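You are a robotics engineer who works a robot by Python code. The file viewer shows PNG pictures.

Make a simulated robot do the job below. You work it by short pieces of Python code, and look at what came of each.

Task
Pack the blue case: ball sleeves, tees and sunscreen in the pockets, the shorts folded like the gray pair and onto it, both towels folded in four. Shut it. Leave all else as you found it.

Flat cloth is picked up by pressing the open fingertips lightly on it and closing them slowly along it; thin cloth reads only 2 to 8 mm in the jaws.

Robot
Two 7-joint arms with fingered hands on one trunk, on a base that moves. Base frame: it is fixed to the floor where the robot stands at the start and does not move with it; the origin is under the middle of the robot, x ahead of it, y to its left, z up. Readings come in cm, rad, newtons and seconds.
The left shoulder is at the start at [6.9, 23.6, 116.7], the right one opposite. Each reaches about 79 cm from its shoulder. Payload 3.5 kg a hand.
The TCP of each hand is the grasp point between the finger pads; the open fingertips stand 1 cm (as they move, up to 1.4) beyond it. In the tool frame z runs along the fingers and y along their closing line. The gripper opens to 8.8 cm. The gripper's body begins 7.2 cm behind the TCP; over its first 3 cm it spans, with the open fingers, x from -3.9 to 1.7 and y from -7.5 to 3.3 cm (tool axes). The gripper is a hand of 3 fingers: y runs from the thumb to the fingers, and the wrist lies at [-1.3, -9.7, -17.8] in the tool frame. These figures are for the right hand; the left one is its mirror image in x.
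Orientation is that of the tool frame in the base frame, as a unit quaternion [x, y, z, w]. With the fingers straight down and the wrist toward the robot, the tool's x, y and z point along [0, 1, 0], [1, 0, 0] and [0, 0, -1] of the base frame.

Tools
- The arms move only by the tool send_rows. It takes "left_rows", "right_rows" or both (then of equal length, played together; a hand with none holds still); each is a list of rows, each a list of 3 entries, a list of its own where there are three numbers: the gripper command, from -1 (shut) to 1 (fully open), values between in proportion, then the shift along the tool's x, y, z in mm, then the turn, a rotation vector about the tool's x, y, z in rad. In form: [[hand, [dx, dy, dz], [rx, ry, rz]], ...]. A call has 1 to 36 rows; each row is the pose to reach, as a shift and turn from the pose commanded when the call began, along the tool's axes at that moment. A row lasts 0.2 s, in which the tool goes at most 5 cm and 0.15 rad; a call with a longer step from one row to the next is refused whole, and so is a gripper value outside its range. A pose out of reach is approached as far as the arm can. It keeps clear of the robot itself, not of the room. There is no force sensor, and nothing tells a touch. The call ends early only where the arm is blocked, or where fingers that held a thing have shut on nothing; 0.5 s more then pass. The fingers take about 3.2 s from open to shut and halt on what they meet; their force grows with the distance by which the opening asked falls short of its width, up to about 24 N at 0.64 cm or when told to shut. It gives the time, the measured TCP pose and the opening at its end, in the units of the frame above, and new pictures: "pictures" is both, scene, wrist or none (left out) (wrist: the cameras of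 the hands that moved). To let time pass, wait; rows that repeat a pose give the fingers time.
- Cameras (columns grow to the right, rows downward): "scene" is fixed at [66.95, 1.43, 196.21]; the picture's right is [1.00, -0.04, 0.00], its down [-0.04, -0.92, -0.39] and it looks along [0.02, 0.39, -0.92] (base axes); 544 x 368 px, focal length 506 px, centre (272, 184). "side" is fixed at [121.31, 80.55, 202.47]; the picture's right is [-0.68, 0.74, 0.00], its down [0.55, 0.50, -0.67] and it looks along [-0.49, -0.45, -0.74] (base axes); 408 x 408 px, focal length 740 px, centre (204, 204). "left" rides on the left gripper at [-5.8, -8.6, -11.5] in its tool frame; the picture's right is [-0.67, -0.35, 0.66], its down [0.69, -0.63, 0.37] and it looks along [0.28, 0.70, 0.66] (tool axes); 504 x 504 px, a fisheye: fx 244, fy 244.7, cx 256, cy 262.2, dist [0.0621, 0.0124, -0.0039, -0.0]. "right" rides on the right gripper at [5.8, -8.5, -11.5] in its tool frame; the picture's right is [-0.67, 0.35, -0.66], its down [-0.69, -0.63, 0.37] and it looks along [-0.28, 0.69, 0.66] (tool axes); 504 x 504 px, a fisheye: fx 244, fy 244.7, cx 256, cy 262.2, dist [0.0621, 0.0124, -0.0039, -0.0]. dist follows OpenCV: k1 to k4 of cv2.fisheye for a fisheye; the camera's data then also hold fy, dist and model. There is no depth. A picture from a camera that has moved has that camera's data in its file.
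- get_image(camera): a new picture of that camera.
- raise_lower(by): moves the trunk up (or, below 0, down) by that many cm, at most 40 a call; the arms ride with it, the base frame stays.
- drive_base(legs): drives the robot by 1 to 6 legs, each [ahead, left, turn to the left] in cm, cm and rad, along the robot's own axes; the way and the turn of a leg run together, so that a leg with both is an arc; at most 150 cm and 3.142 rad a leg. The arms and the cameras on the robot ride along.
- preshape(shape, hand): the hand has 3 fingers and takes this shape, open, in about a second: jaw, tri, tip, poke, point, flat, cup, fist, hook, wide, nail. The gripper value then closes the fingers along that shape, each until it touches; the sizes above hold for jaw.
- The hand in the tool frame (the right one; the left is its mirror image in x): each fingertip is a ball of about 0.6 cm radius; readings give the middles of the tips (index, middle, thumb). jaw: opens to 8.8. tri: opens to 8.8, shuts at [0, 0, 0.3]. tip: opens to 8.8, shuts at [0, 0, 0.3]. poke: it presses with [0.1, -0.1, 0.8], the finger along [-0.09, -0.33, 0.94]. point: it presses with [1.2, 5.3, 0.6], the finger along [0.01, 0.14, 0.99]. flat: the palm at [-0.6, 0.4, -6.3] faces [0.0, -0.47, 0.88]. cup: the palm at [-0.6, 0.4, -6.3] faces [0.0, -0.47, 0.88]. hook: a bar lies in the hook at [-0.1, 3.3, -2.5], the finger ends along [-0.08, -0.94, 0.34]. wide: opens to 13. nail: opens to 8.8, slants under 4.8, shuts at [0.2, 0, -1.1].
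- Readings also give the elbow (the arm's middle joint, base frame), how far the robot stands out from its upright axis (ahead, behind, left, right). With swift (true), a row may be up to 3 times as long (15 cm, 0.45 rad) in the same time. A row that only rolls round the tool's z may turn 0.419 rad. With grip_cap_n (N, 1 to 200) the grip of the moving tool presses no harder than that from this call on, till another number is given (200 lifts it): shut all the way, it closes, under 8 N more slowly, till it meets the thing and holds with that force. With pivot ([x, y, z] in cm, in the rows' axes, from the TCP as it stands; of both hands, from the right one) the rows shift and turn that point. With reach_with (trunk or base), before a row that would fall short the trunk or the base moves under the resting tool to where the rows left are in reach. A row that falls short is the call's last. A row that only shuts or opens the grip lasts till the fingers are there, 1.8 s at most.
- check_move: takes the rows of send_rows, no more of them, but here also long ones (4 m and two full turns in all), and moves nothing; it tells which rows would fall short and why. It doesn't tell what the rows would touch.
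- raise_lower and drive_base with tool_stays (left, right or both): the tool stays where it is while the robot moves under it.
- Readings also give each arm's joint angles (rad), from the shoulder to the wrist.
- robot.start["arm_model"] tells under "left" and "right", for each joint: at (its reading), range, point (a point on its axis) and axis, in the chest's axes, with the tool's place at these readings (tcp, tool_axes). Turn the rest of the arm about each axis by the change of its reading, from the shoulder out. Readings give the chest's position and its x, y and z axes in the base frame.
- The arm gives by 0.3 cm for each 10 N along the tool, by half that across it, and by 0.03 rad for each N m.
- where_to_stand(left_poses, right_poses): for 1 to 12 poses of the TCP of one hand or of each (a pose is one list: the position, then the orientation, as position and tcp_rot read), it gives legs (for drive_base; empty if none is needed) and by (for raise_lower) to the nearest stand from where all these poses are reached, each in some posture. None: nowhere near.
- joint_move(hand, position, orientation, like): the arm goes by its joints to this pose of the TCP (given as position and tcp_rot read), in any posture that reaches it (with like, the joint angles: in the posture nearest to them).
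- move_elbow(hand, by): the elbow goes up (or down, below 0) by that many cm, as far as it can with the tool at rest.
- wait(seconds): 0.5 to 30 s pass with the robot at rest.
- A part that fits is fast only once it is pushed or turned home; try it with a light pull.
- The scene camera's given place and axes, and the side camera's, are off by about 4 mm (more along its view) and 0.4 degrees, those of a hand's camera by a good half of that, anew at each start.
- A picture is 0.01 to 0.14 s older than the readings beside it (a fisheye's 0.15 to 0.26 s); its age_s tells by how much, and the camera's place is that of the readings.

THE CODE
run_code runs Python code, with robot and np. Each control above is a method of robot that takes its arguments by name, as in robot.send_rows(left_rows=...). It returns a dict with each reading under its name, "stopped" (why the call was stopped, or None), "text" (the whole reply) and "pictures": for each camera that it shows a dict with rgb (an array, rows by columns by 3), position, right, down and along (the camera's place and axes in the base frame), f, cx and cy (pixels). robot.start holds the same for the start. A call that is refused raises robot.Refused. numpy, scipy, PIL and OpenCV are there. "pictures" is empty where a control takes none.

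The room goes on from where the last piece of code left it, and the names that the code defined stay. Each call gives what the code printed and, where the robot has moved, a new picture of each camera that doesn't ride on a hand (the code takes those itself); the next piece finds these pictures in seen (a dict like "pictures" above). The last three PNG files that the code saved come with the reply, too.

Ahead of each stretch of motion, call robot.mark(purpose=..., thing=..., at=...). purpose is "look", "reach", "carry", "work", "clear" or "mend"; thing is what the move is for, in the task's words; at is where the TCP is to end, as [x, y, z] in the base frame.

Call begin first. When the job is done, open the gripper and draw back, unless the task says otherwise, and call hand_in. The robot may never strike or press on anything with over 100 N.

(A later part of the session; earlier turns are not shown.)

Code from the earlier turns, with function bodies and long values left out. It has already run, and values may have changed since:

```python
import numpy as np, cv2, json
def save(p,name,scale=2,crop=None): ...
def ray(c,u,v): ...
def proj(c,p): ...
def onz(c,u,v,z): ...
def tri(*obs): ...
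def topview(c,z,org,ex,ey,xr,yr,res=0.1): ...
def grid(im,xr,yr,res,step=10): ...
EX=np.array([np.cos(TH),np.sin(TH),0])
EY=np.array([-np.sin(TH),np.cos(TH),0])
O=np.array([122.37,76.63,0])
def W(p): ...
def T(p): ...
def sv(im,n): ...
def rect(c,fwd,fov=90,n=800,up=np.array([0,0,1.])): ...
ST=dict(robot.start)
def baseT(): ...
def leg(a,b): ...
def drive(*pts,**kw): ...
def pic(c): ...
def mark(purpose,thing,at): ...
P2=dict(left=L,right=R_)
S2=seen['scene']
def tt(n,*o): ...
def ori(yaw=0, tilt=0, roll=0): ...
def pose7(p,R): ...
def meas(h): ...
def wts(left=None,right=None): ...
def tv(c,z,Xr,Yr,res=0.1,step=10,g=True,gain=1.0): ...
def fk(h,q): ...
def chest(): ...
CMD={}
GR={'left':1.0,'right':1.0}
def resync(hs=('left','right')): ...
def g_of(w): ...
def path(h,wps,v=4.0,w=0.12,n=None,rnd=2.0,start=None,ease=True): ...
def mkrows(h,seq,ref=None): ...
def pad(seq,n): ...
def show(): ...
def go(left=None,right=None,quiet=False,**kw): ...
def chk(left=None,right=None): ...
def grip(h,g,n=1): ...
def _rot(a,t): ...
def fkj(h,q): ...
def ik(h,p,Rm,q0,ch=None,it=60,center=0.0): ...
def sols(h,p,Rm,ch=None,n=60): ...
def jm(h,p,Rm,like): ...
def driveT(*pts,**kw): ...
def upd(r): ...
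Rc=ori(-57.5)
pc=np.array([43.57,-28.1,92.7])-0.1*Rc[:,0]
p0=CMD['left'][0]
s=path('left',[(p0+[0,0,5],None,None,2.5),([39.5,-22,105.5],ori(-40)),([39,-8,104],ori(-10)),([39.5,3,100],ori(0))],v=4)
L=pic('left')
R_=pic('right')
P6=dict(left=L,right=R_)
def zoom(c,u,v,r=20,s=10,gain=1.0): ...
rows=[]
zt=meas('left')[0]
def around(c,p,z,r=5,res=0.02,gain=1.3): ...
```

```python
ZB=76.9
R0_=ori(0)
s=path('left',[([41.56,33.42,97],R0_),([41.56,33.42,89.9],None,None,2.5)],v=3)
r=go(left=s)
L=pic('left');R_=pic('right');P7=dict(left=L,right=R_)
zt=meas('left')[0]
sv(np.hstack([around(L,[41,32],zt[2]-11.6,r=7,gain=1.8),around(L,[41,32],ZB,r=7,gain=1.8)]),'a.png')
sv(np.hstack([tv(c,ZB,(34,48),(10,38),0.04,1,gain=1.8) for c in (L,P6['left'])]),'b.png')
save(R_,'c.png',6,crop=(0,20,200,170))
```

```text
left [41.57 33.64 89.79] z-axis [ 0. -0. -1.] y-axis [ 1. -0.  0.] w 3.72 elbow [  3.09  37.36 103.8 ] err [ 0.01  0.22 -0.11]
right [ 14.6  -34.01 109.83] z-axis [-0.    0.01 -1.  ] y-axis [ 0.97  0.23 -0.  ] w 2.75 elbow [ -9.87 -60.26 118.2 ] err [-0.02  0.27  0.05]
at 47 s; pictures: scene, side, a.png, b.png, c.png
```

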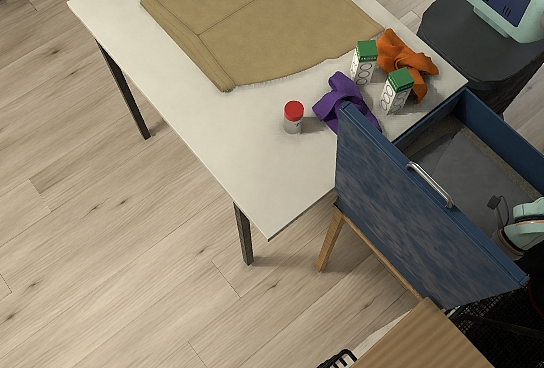

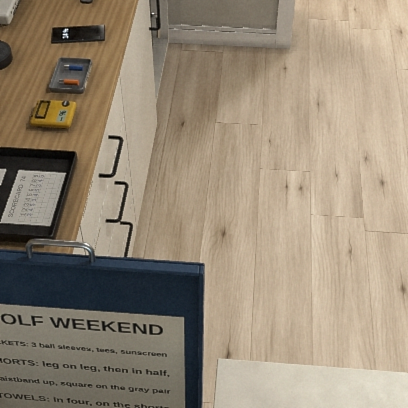

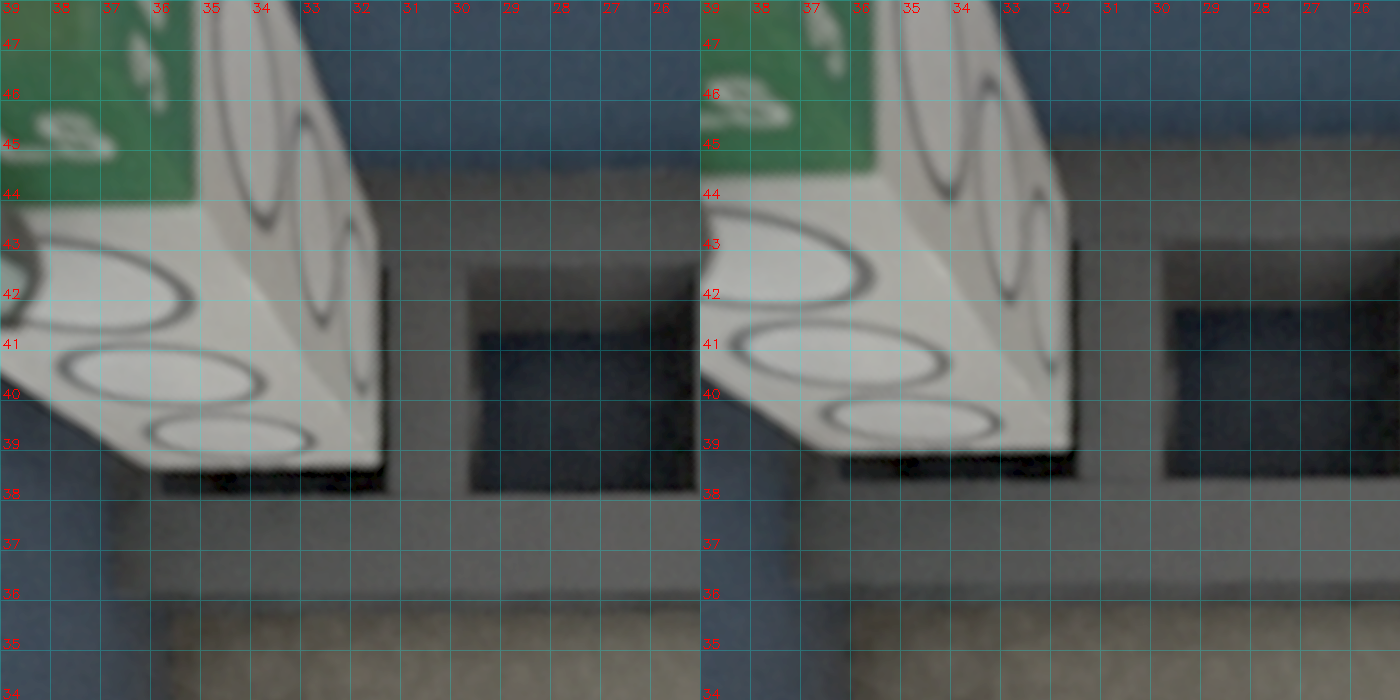

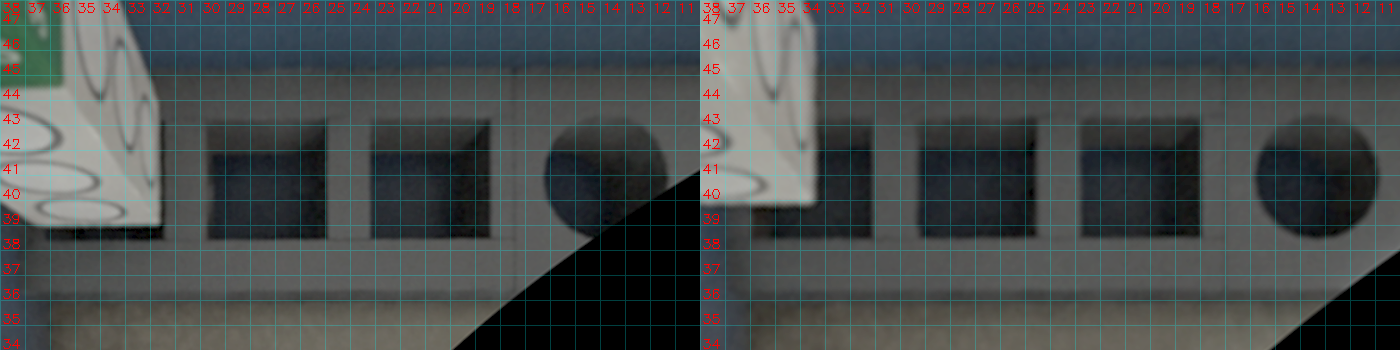

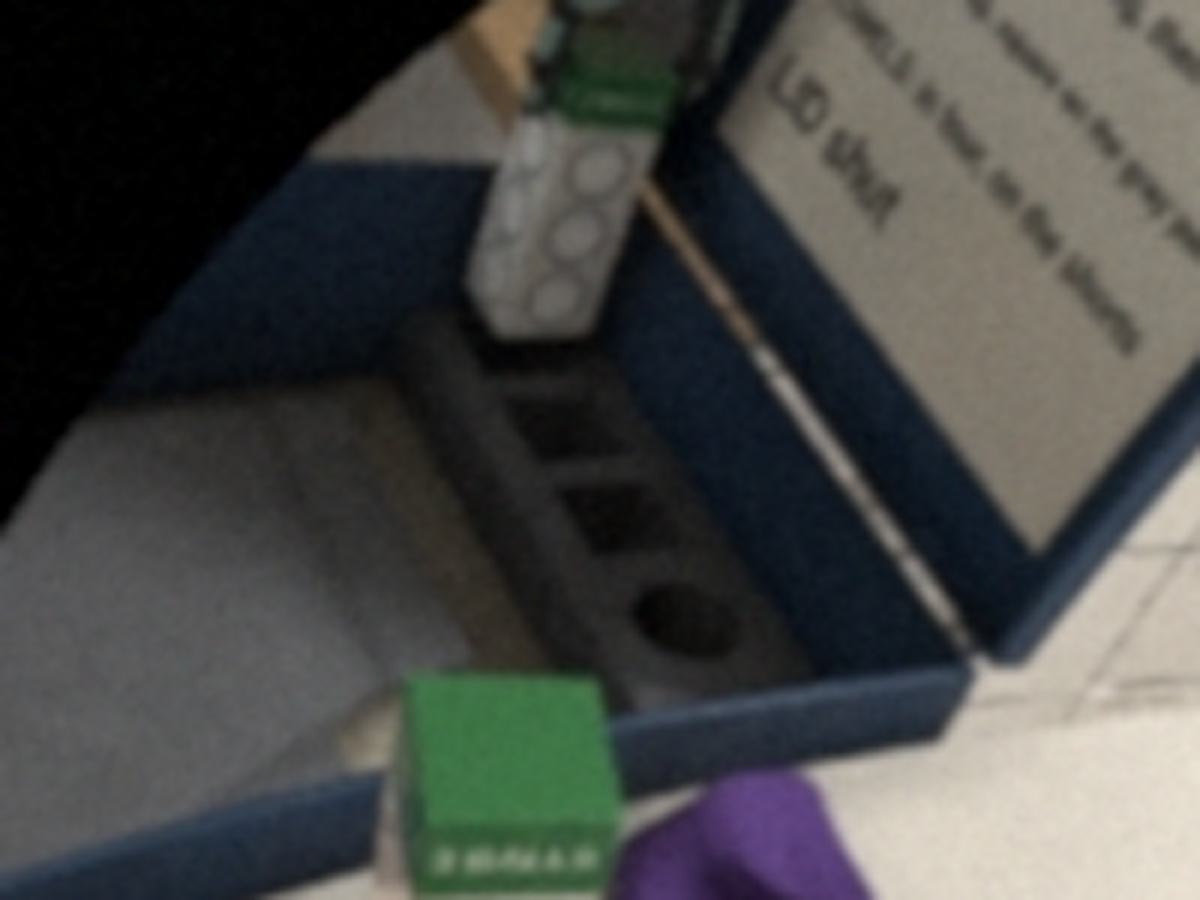

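```python
def rel(h,d,**k): return path(h,[(CMD[h][0]+np.array(d,float),)],**k)
p=CMD['left'][0]+[-0.09,0.15,0]
r=go(left=path('left',[(p+[0,0,-0.7],),(p+[0,0,-2.4],)],v=0.9,rnd=0.2))
L=pic('left');zt=meas('left')[0]
sv(np.hstack([around(L,[41,32],ZB,r=7,gain=1.8),zoom(L,310,325,70,5),zoom(P7['left'],310,325,70,5)]),'a.png')
```

```text
left [41.47 33.78 87.4 ] z-axis [ 0. -0. -1.] y-axis [ 1. -0.  0.] w 3.72 elbow [  2.85  37.55 102.8 ] err [ 0.    0.21 -0.1 ]
right [ 14.61 -34.03 109.81] z-axis [-0.    0.01 -1.  ] y-axis [ 0.97  0.23 -0.  ] w 2.75 elbow [ -9.87 -60.26 118.2 ] err [-0.01  0.25  0.03]
at 48 s; pictures: scene, side
```

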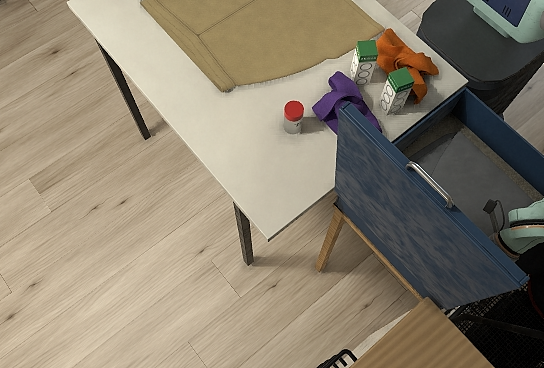

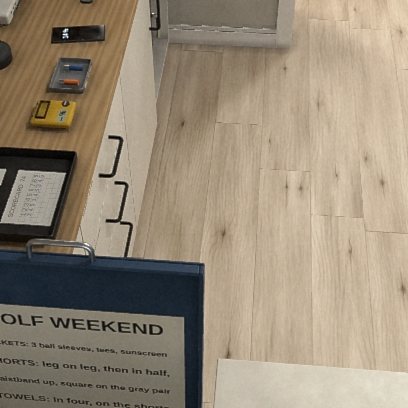

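View /workdir/runs/start0/a.png

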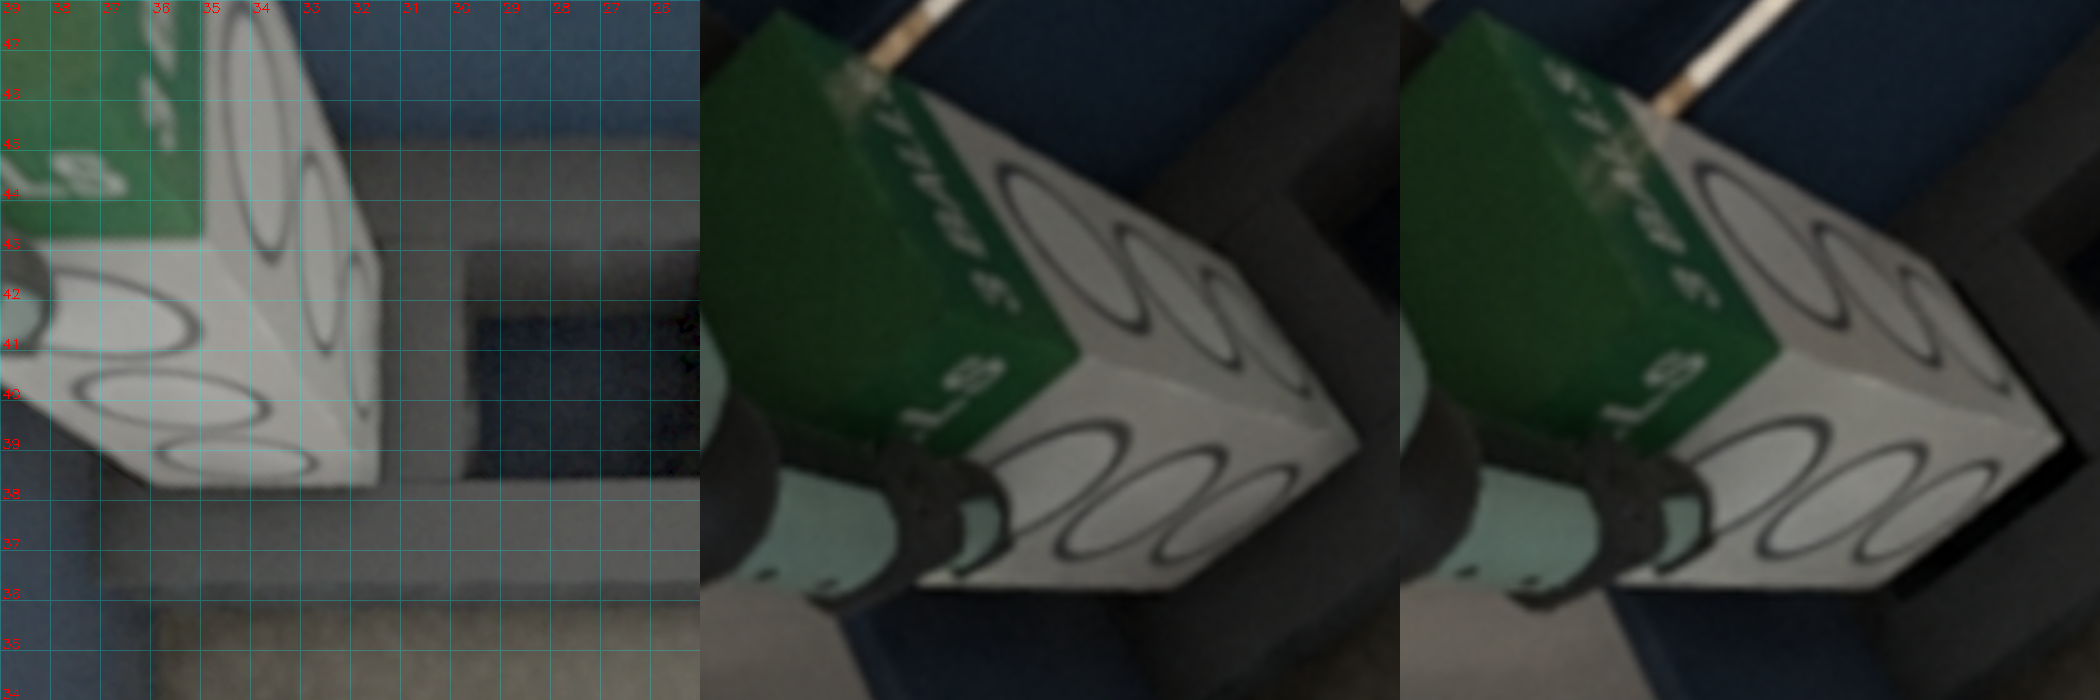

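```python
R_=pic('right');L=pic('left');P8=dict(left=L,right=R_)
sv(np.hstack([zoom(R_,90,85,30,14,1.7),zoom(P7['right'],90,85,30,14,1.7)]),'a.png')
def gray(c,z,Xr,Yr,res,d=(0,0,0)):
    ys=np.arange(Yr[1],Yr[0],-res); xs=np.arange(Xr[1],Xr[0],-res);Y,X=np.meshgrid(ys,xs)
    xm,ym=X.mean(),Y.mean();X2=X+d[0]-d[2]*(Y-ym);Y2=Y+d[1]+d[2]*(X-xm)
    uv=proj(c,O+X2[...,None]*EX+Y2[...,None]*EY+np.array([0,0,z]))-0.5
    from scipy.ndimage import map_coordinates,gaussian_filter
    g=map_coordinates(gaussian_filter(c['rgb'].astype(float).mean(2),0.7),[uv[...,1],uv[...,0]],order=1)
    return (g-g.mean())/g.std()
from scipy.optimize import minimize
for a_,b_ in((P6['left'],P7['left']),(P6['left'],L)):
  for z in(74.5,75.2,75.9,76.6,77.3):
    g1=gray(a_,z,(37.3,41),(14.5,30.8),0.08)
    o=minimize(lambda d:((gray(b_,z,(37.3,41),(14.5,30.8),0.08,(d[0],d[1],d[2]/20))-g1)**2).mean(),[0,0.2,0],method='Nelder-Mead',options=dict(initial_simplex=np.array([0,0.2,0])+0.1*np.vstack([np.zeros(3),np.eye(3)]),xatol=0.005))
    print(z,o.x,round(o.fun,4))
print([T(c['position']) for c in(P6['left'],P7['left'],L)])
```

```text
74.5 [0.02 0.31 0.24] 0.0379
75.2 [0.   0.33 0.13] 0.0412
75.9 [0.   0.38 0.29] 0.045
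76.6 [-0.    0.41  0.27] 0.0571
77.3 [-0.01  0.45  0.25] 0.0788
74.5 [0.08 0.21 0.28] 0.0908
75.2 [0.07 0.26 0.39] 0.0934
75.9 [0.04 0.33 0.35] 0.1025
76.6 [0.01 0.42 0.31] 0.1245
77.3 [-0.03  0.46  0.26] 0.1577
[array([ 31.13,  27.98, 111.59]), array([ 32.94,  27.85, 101.35]), array([32.85, 27.97, 98.96])]
at 48 s; pictures: a.png
```

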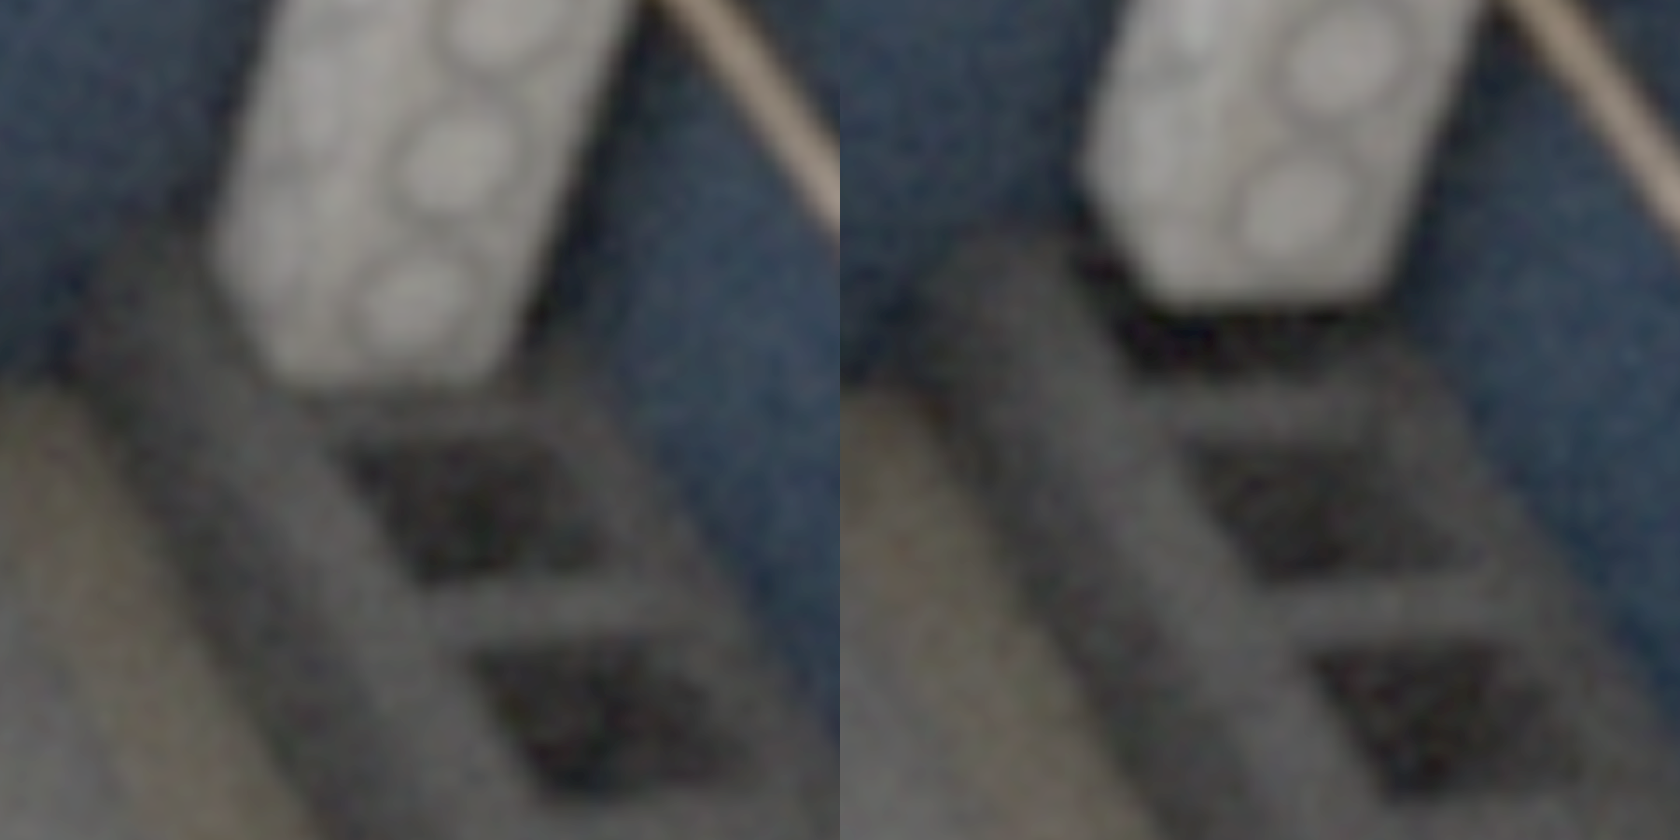

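```python
p=CMD['left'][0]+[0.36,0.23,0];g=GR['left']
r=go(left=[(g,p+[-0.1,-0.06,0.25],R0_),(g,p+[0,0,0.15],R0_),(g,p+[0,0,-0.4],R0_),(g,p+[0,0,-1.2],R0_)])
L=pic('left');zt=meas('left')[0];ZB=75.7
sv(np.hstack([around(L,[41,32],ZB,r=7,gain=1.8),zoom(L,310,325,70,5)]),'a.png')
```

```text
left [41.81 34.08 86.15] z-axis [ 0. -0. -1.] y-axis [ 1. -0.  0.] w 3.72 elbow [  3.11  37.22 102.2 ] err [-0.02  0.28 -0.15]
right [ 14.61 -34.01 109.82] z-axis [-0.    0.01 -1.  ] y-axis [ 0.97  0.23 -0.  ] w 2.75 elbow [ -9.87 -60.26 118.2 ] err [-0.01  0.26  0.04]
at 50 s; pictures: scene, side, a.png
```

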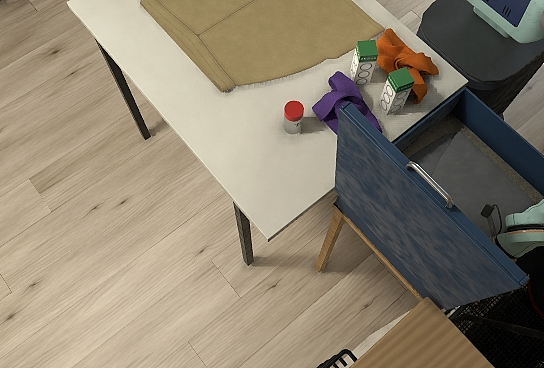

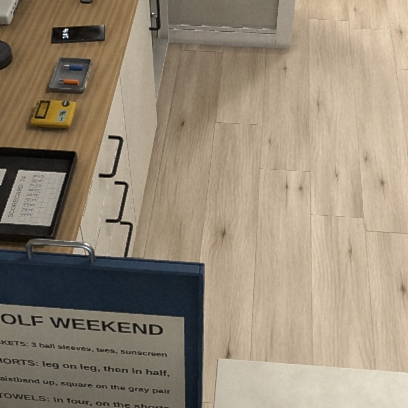

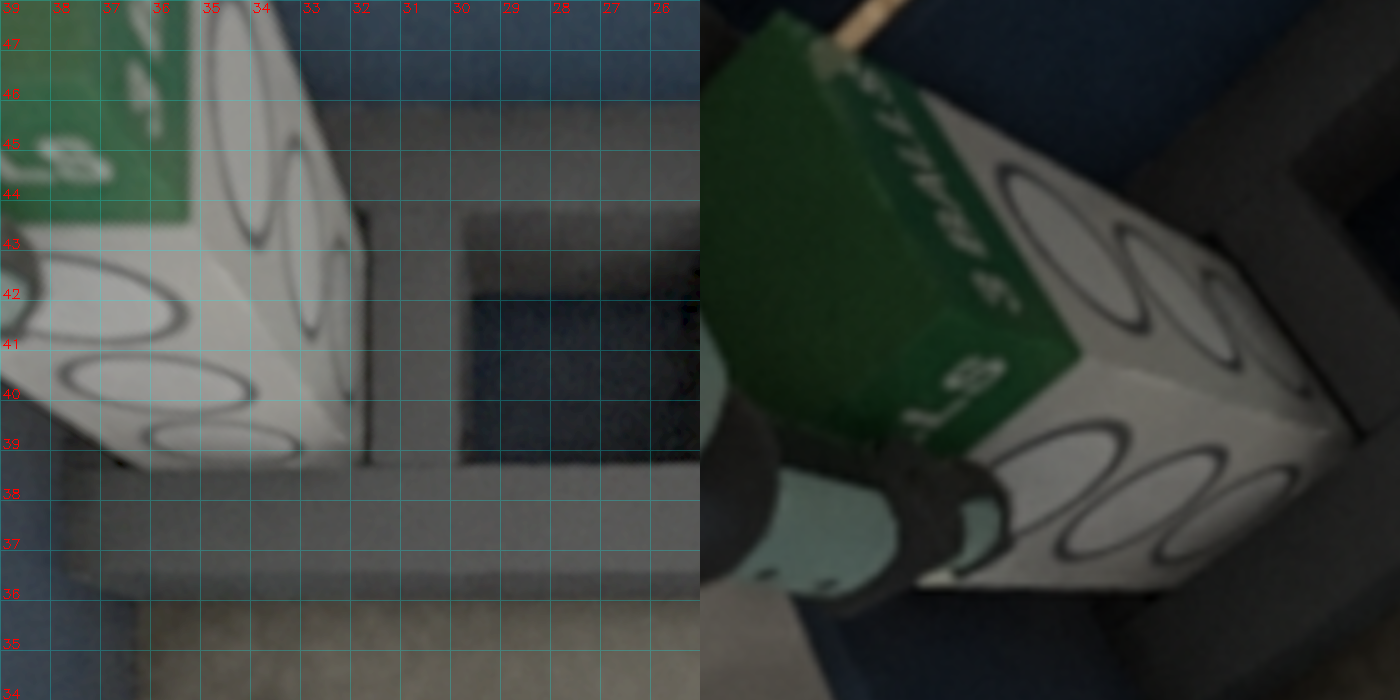

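```python
r=go(left=rel('left',[0.05,0,-2.3],v=1.2),quiet=True)
POCK1_TCP=meas('left')[0].copy()
mark('clear','ball sleeve',[41,34,92])
r=go(left=grip('left',g_of(5.4),1),quiet=True)
print(ST['left_width'],ST['left_fingertips'])
mark('reach','ball sleeve',[20.7,-7.3,92.7])
p=CMD['left'][0]
s=path('left',[(p+[-0.3,0,5],None,g_of(5.6),2.5),([36,26,97],None,g_of(6.5)),([23,2,101.5],ori(-14),g_of(7.5)),([20.7,-7.3,100.5],ori(-14),None,3)],v=4.5)
chk(left=s);r=go(left=s)
L=pic('left');R_=pic('right');P9=dict(left=L,right=R_)
save(L,'a.png',2);save(R_,'b.png',2)
sv(np.hstack([around(L,[21,-7.3],94.4,r=6),around(L,[21,-19],94.4,r=6),around(L,[21,-7.3],81,r=6)]),'c.png')
```

```text
5.72 [[-0.56, 3.28, 0.34], [0.97, 3.48, 0.19], [-0.04, -3.62, 0.14]]
every row is in reach
left fingertips at the last pose, as now bent (base frame): [[98.4, 68.9, 100.2], [98.7, 67.5, 100.3], [104.9, 71.1, 100.3]]
left [ 20.64  -7.16 100.52] z-axis [-0. -0. -1.] y-axis [ 0.97 -0.24 -0.  ] w 7.41 elbow [ 11.22  24.92 114.4 ] err [-0.06  0.14  0.02]
right [ 14.6  -34.13 109.79] z-axis [-0.    0.01 -1.  ] y-axis [ 0.97  0.23 -0.  ] w 2.95 elbow [ -9.87 -60.26 118.3 ] err [-0.02  0.14  0.01]
at 56 s; pictures: scene, side, a.png, b.png, c.png
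```

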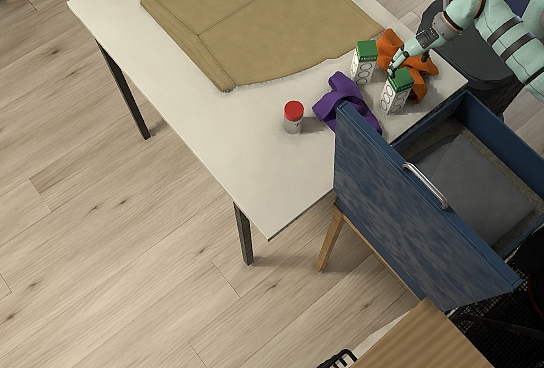

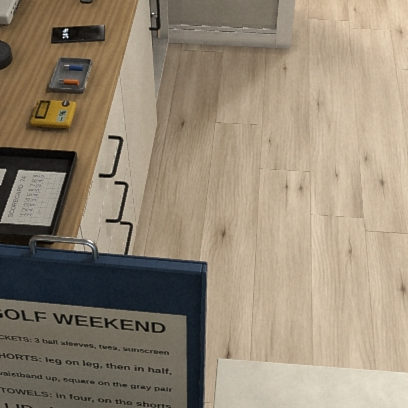

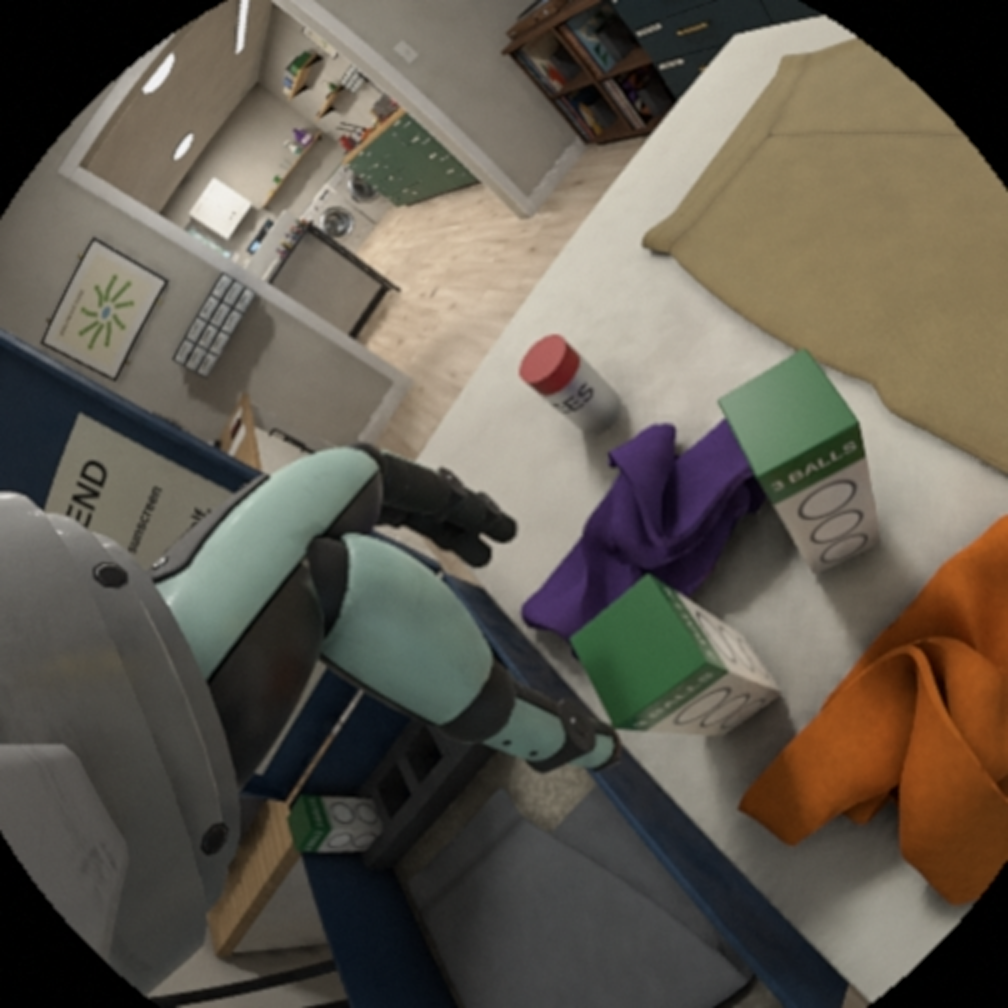

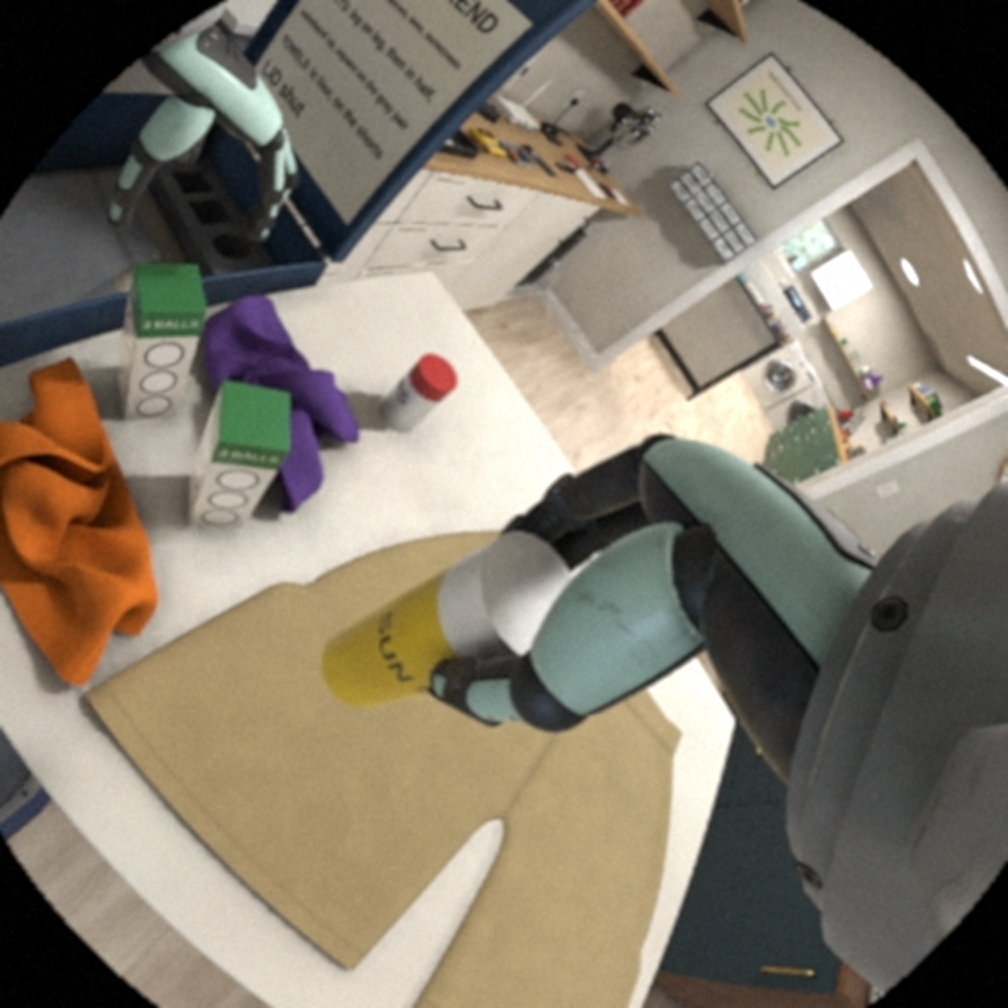

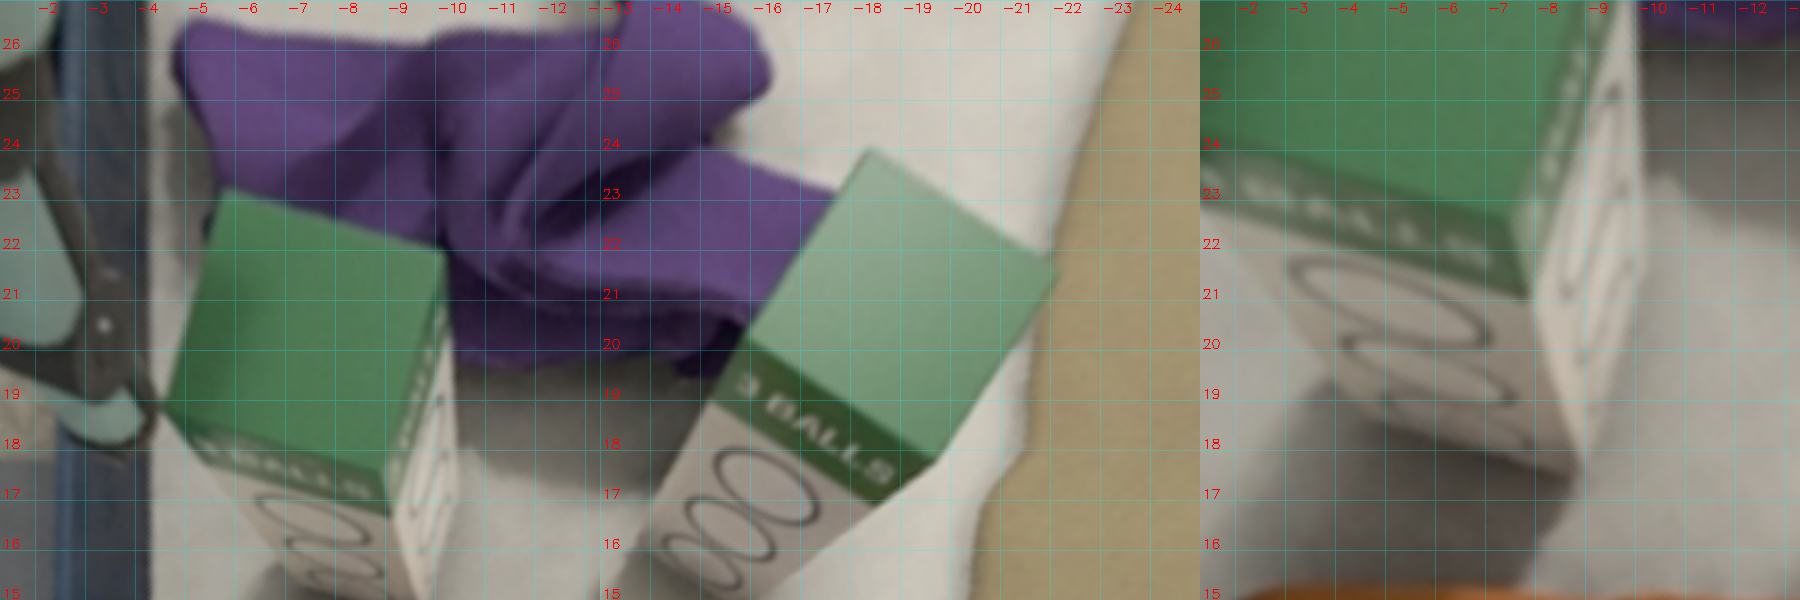

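```python
S9=seen['scene'];D9=seen['side']
def flick(a,b,s=3,crop=None):
    g1=cv2.cvtColor(a['rgb'],cv2.COLOR_RGB2GRAY);g2=cv2.cvtColor(b['rgb'],cv2.COLOR_RGB2GRAY)
    im=np.dstack([g1,g2,g2]);im=(255*(im/255.)**0.7).astype(np.uint8)
    if crop: im=im[crop[1]:crop[3],crop[0]:crop[2]]
    return cv2.resize(im,None,fx=s,fy=s,interpolation=cv2.INTER_CUBIC)
sv(flick(S2,S9,5,(290,60,544,330)),'a.png')
sv(flick(P6['right'],R_,4,(0,0,330,260)),'b.png')
```

```text
at 56 s; pictures: a.png, b.png
```

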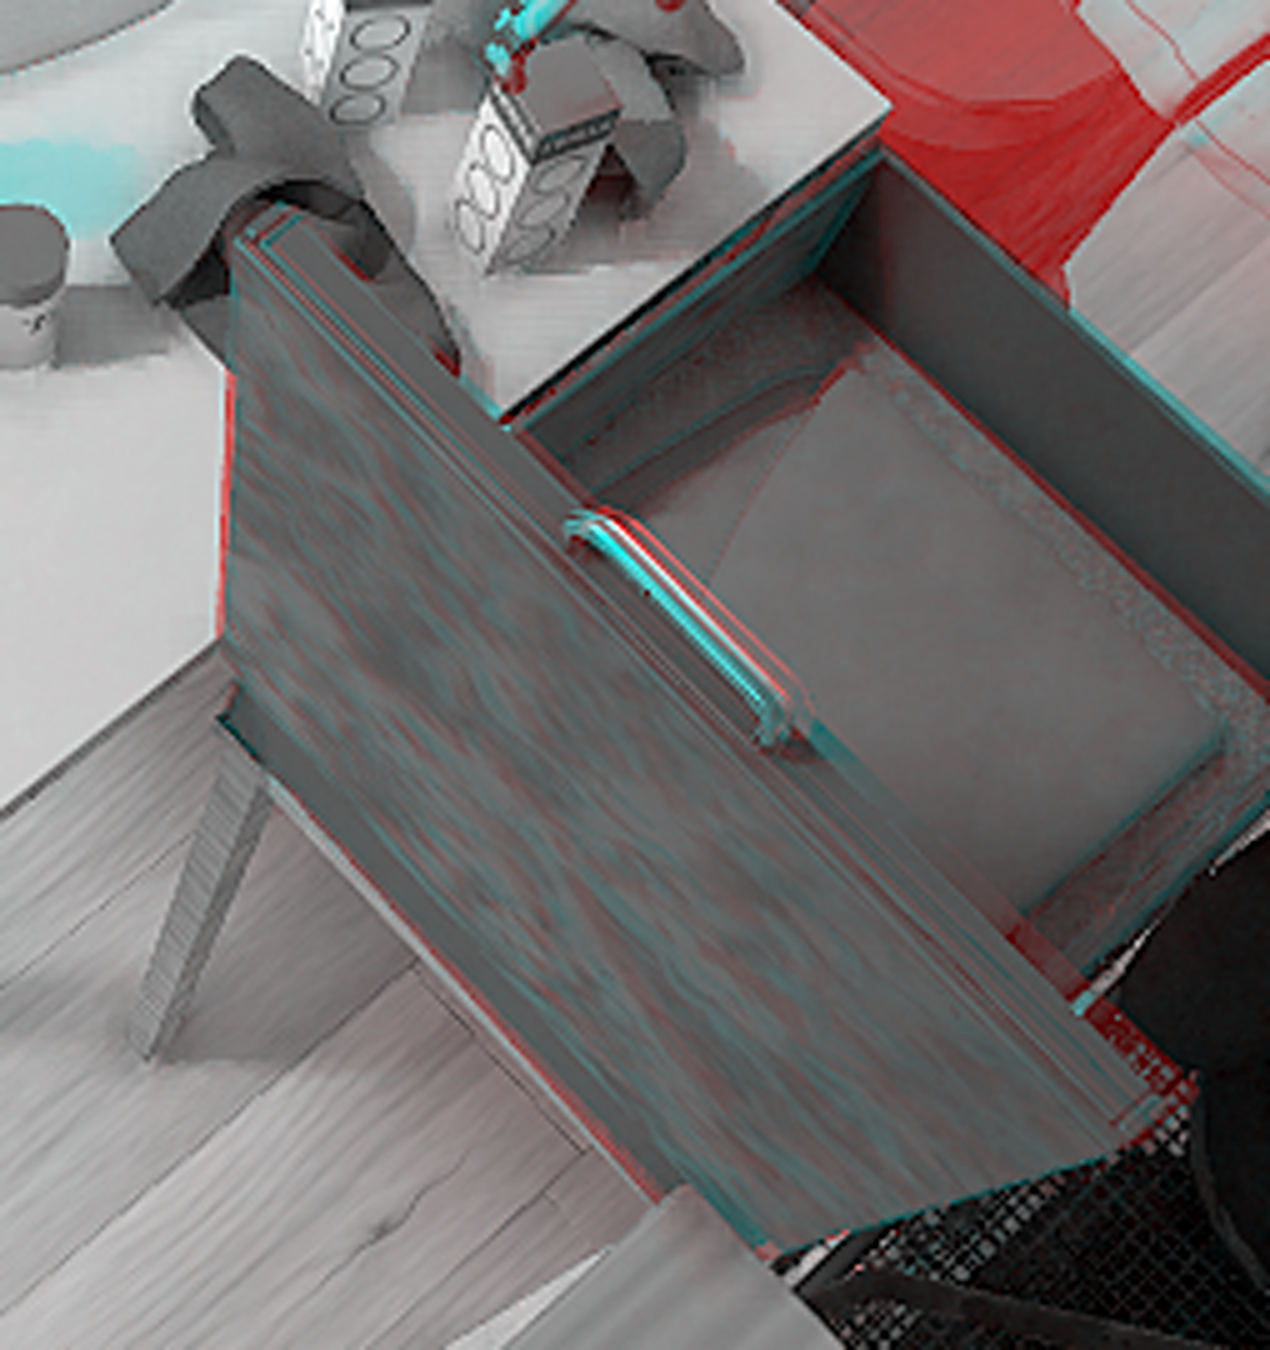

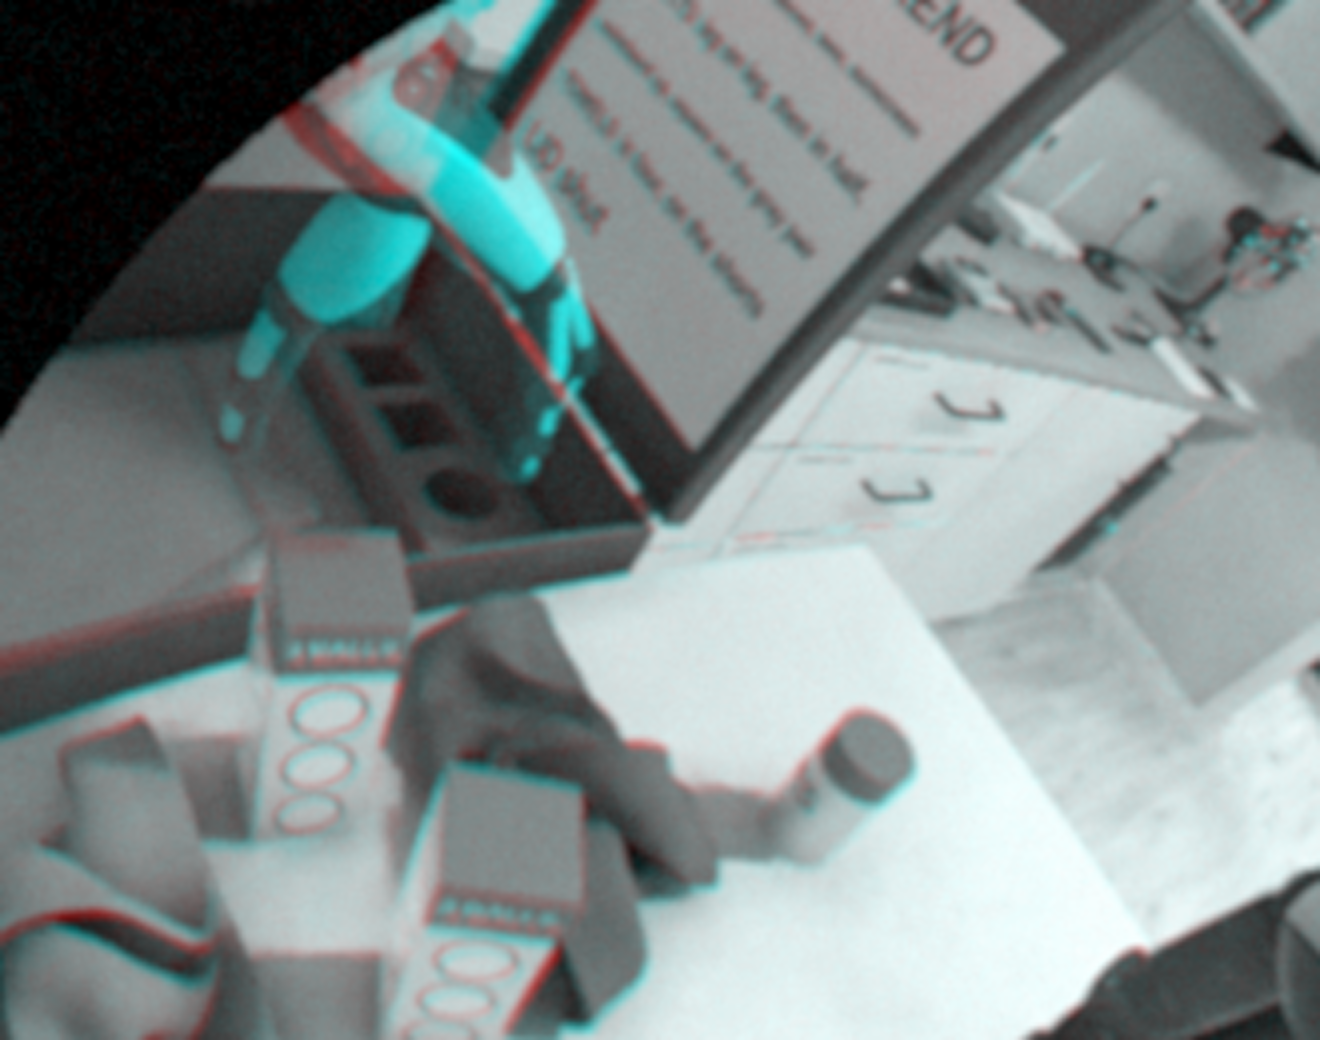

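```python
def err(h): return meas(h)[0]-CMD[h][0]
Rc=ori(-15.9);pc=np.array([20.44,-7.35,93.45])-0.1*Rc[:,0]+0.4*Rc[:,1]-err('left')*[1,1,0]
r=go(left=path('left',[(pc+[0,0,3.5],Rc,g_of(7.2)),(pc,Rc,g_of(6.6),2.0)],v=3),quiet=True)
r=go(left=grip('left',-1,2),grip_cap_n=14)
print(ST['left_fingertips']);zgrip=meas('left')[0][2]
mark('carry','ball sleeve',[42.4,27.3,85.2])
p0=CMD['left'][0]
s=path('left',[(p0+[0,0,5],None,None,2.5),([26,2,100],ori(-9)),([39,23,98],ori(0)),([42.2,27.1,94],ori(0),None,3),([42.2,27.1,91],ori(0),None,2)],v=4)
chk(left=s);r=go(left=s)
L=pic('left');R_=pic('right');P10=dict(left=L,right=R_)
zt=meas('left')[0];dz=zgrip-81;print(dz)
sv(np.hstack([around(L,[41,25],zt[2]-dz,r=8,gain=1.8),around(L,[41,25],ZB,r=8,gain=1.8)]),'a.png')
sv(zoom(R_,95,80,60,8,1.5),'b.png')
```

```text
left [20.81 -7.45 93.46] z-axis [ 0. -0. -1.] y-axis [ 0.96 -0.28  0.  ] w 3.81 elbow [ 12.18  25.19 108.9 ] err [-0.04  0.25  0.01]
right [ 14.6  -34.14 109.79] z-axis [-0.    0.01 -1.  ] y-axis [ 0.97  0.23 -0.  ] w 2.95 elbow [ -9.87 -60.26 118.3 ] err [-0.03  0.13  0.01]
[[-0.44, 2.32, 0.34], [0.91, 2.44, 0.29], [0.01, -2.85, 0.34]]
every row is in reach
left fingertips at the last pose, as now bent (base frame): [[103.2, 28.4, 90.6], [103.9, 27.2, 90.6], [107.5, 31.0, 90.6]]
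left [42.2  27.34 90.85] z-axis [-0.01 -0.   -1.  ] y-axis [ 1.   -0.   -0.01] w 3.7 elbow [  4.78  35.96 104.3 ] err [ 0.    0.24 -0.15]
right [ 14.62 -34.05 109.83] z-axis [-0.    0.01 -1.  ] y-axis [ 0.97  0.23 -0.  ] w 2.95 elbow [ -9.87 -60.26 118.2 ] err [-0.    0.23  0.05]
12.459999999999994
at 64 s; pictures: scene, side, a.png, b.png
```

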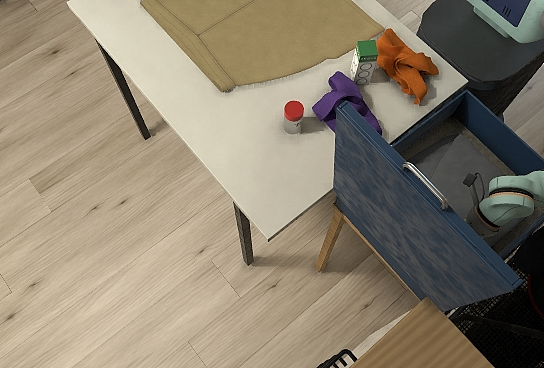

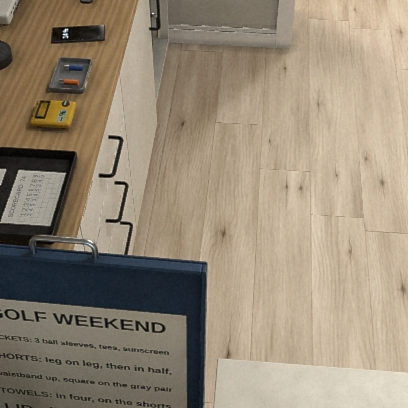

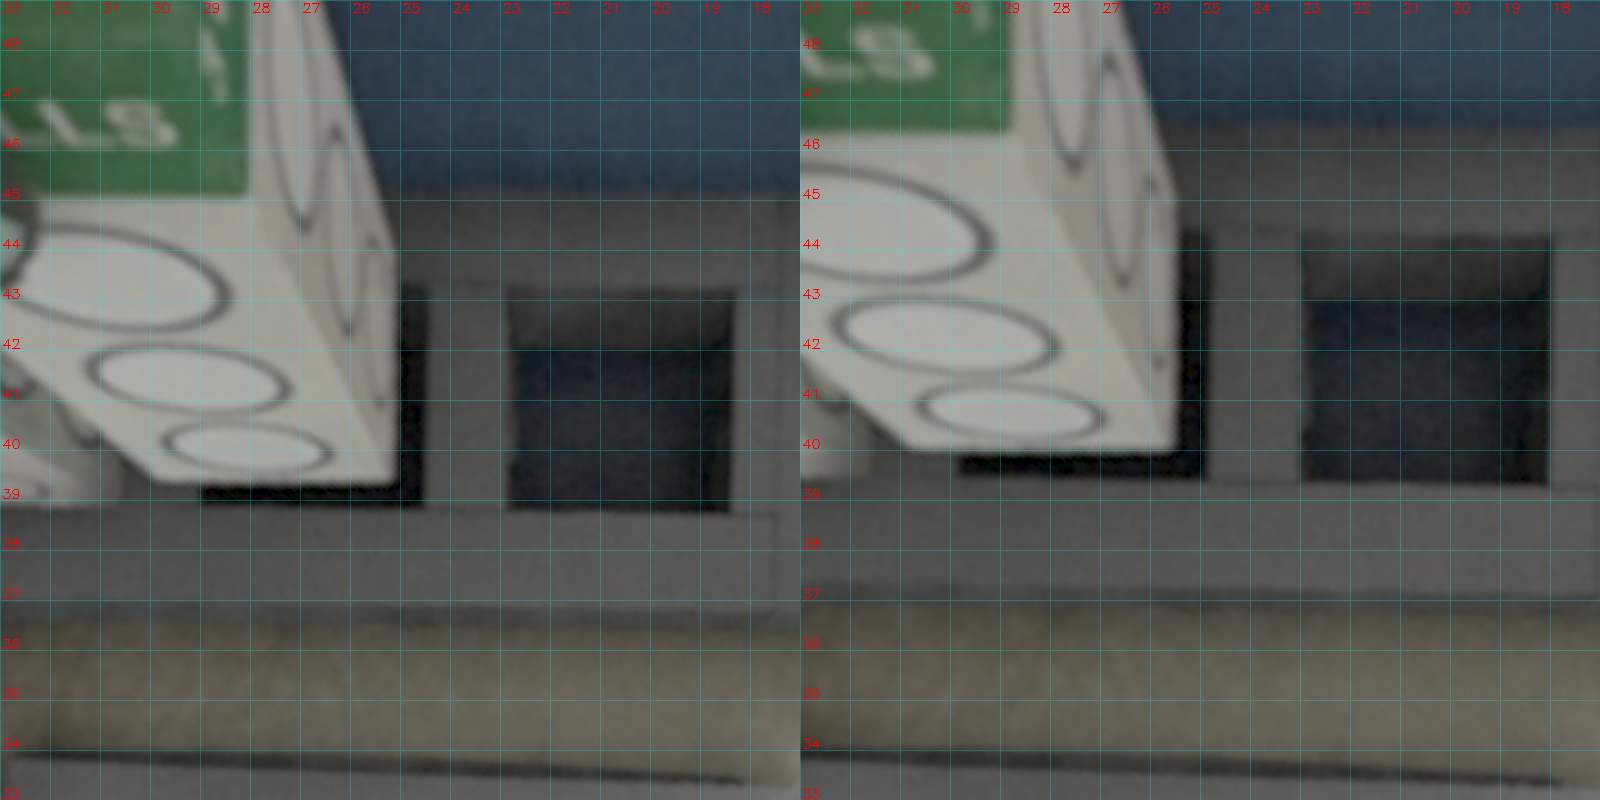

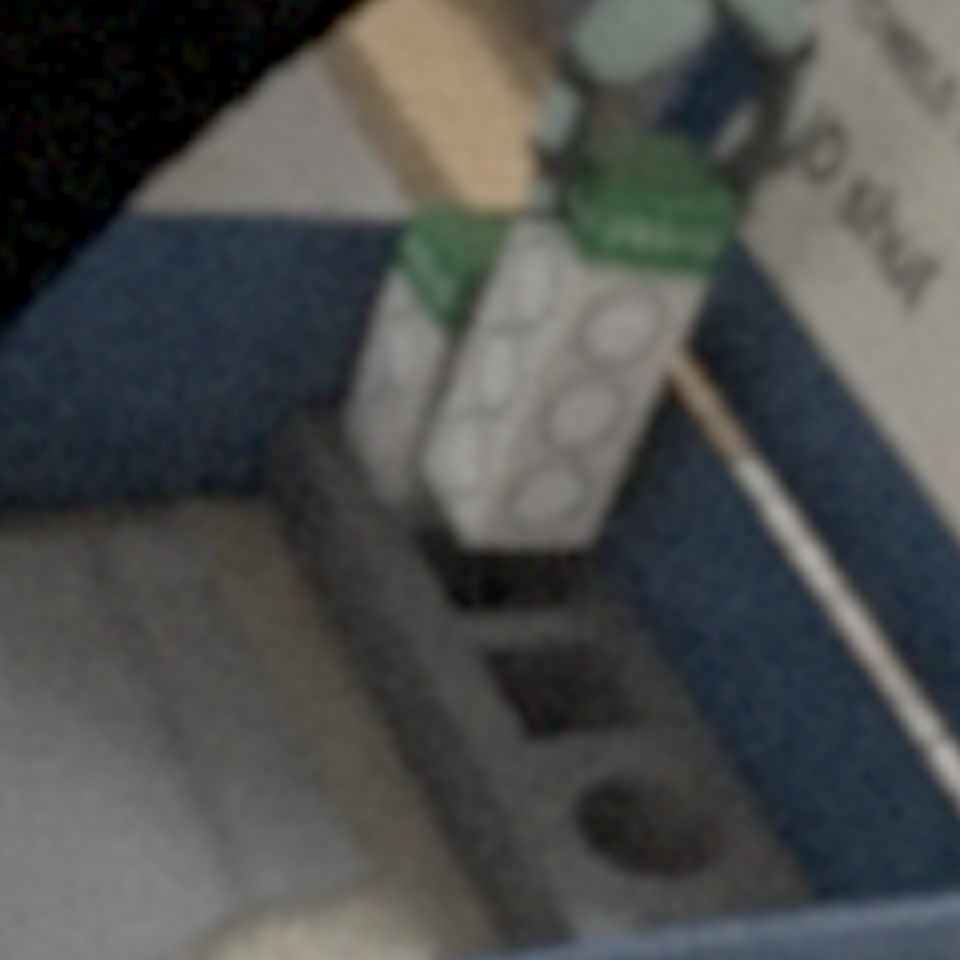

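```python
p=CMD['left'][0]+[0.33,-0.05,0];Rk=ori(-0.5)
r=go(left=path('left',[(p+[0,0,-1.2],Rk),([p[0],p[1],85.3],)],v=1.1,rnd=0.2))
L=pic('left');zt=meas('left')[0]
sv(np.hstack([around(L,[41,25],ZB,r=7,gain=1.8),zoom(L,310,325,60,5),zoom(P10['left'],310,325,60,5)][1:]),'a.png')
```

```text
left [42.5  27.29 85.22] z-axis [-0.01 -0.   -1.  ] y-axis [ 1.   -0.   -0.01] w 3.7 elbow [  4.66  35.8  101.7 ] err [-0.03  0.24 -0.08]
right [ 14.63 -34.04 109.83] z-axis [-0.    0.01 -1.  ] y-axis [ 0.97  0.23 -0.  ] w 2.95 elbow [ -9.87 -60.26 118.2 ] err [0.   0.24 0.05]
at 66 s; pictures: scene, side, a.png
```

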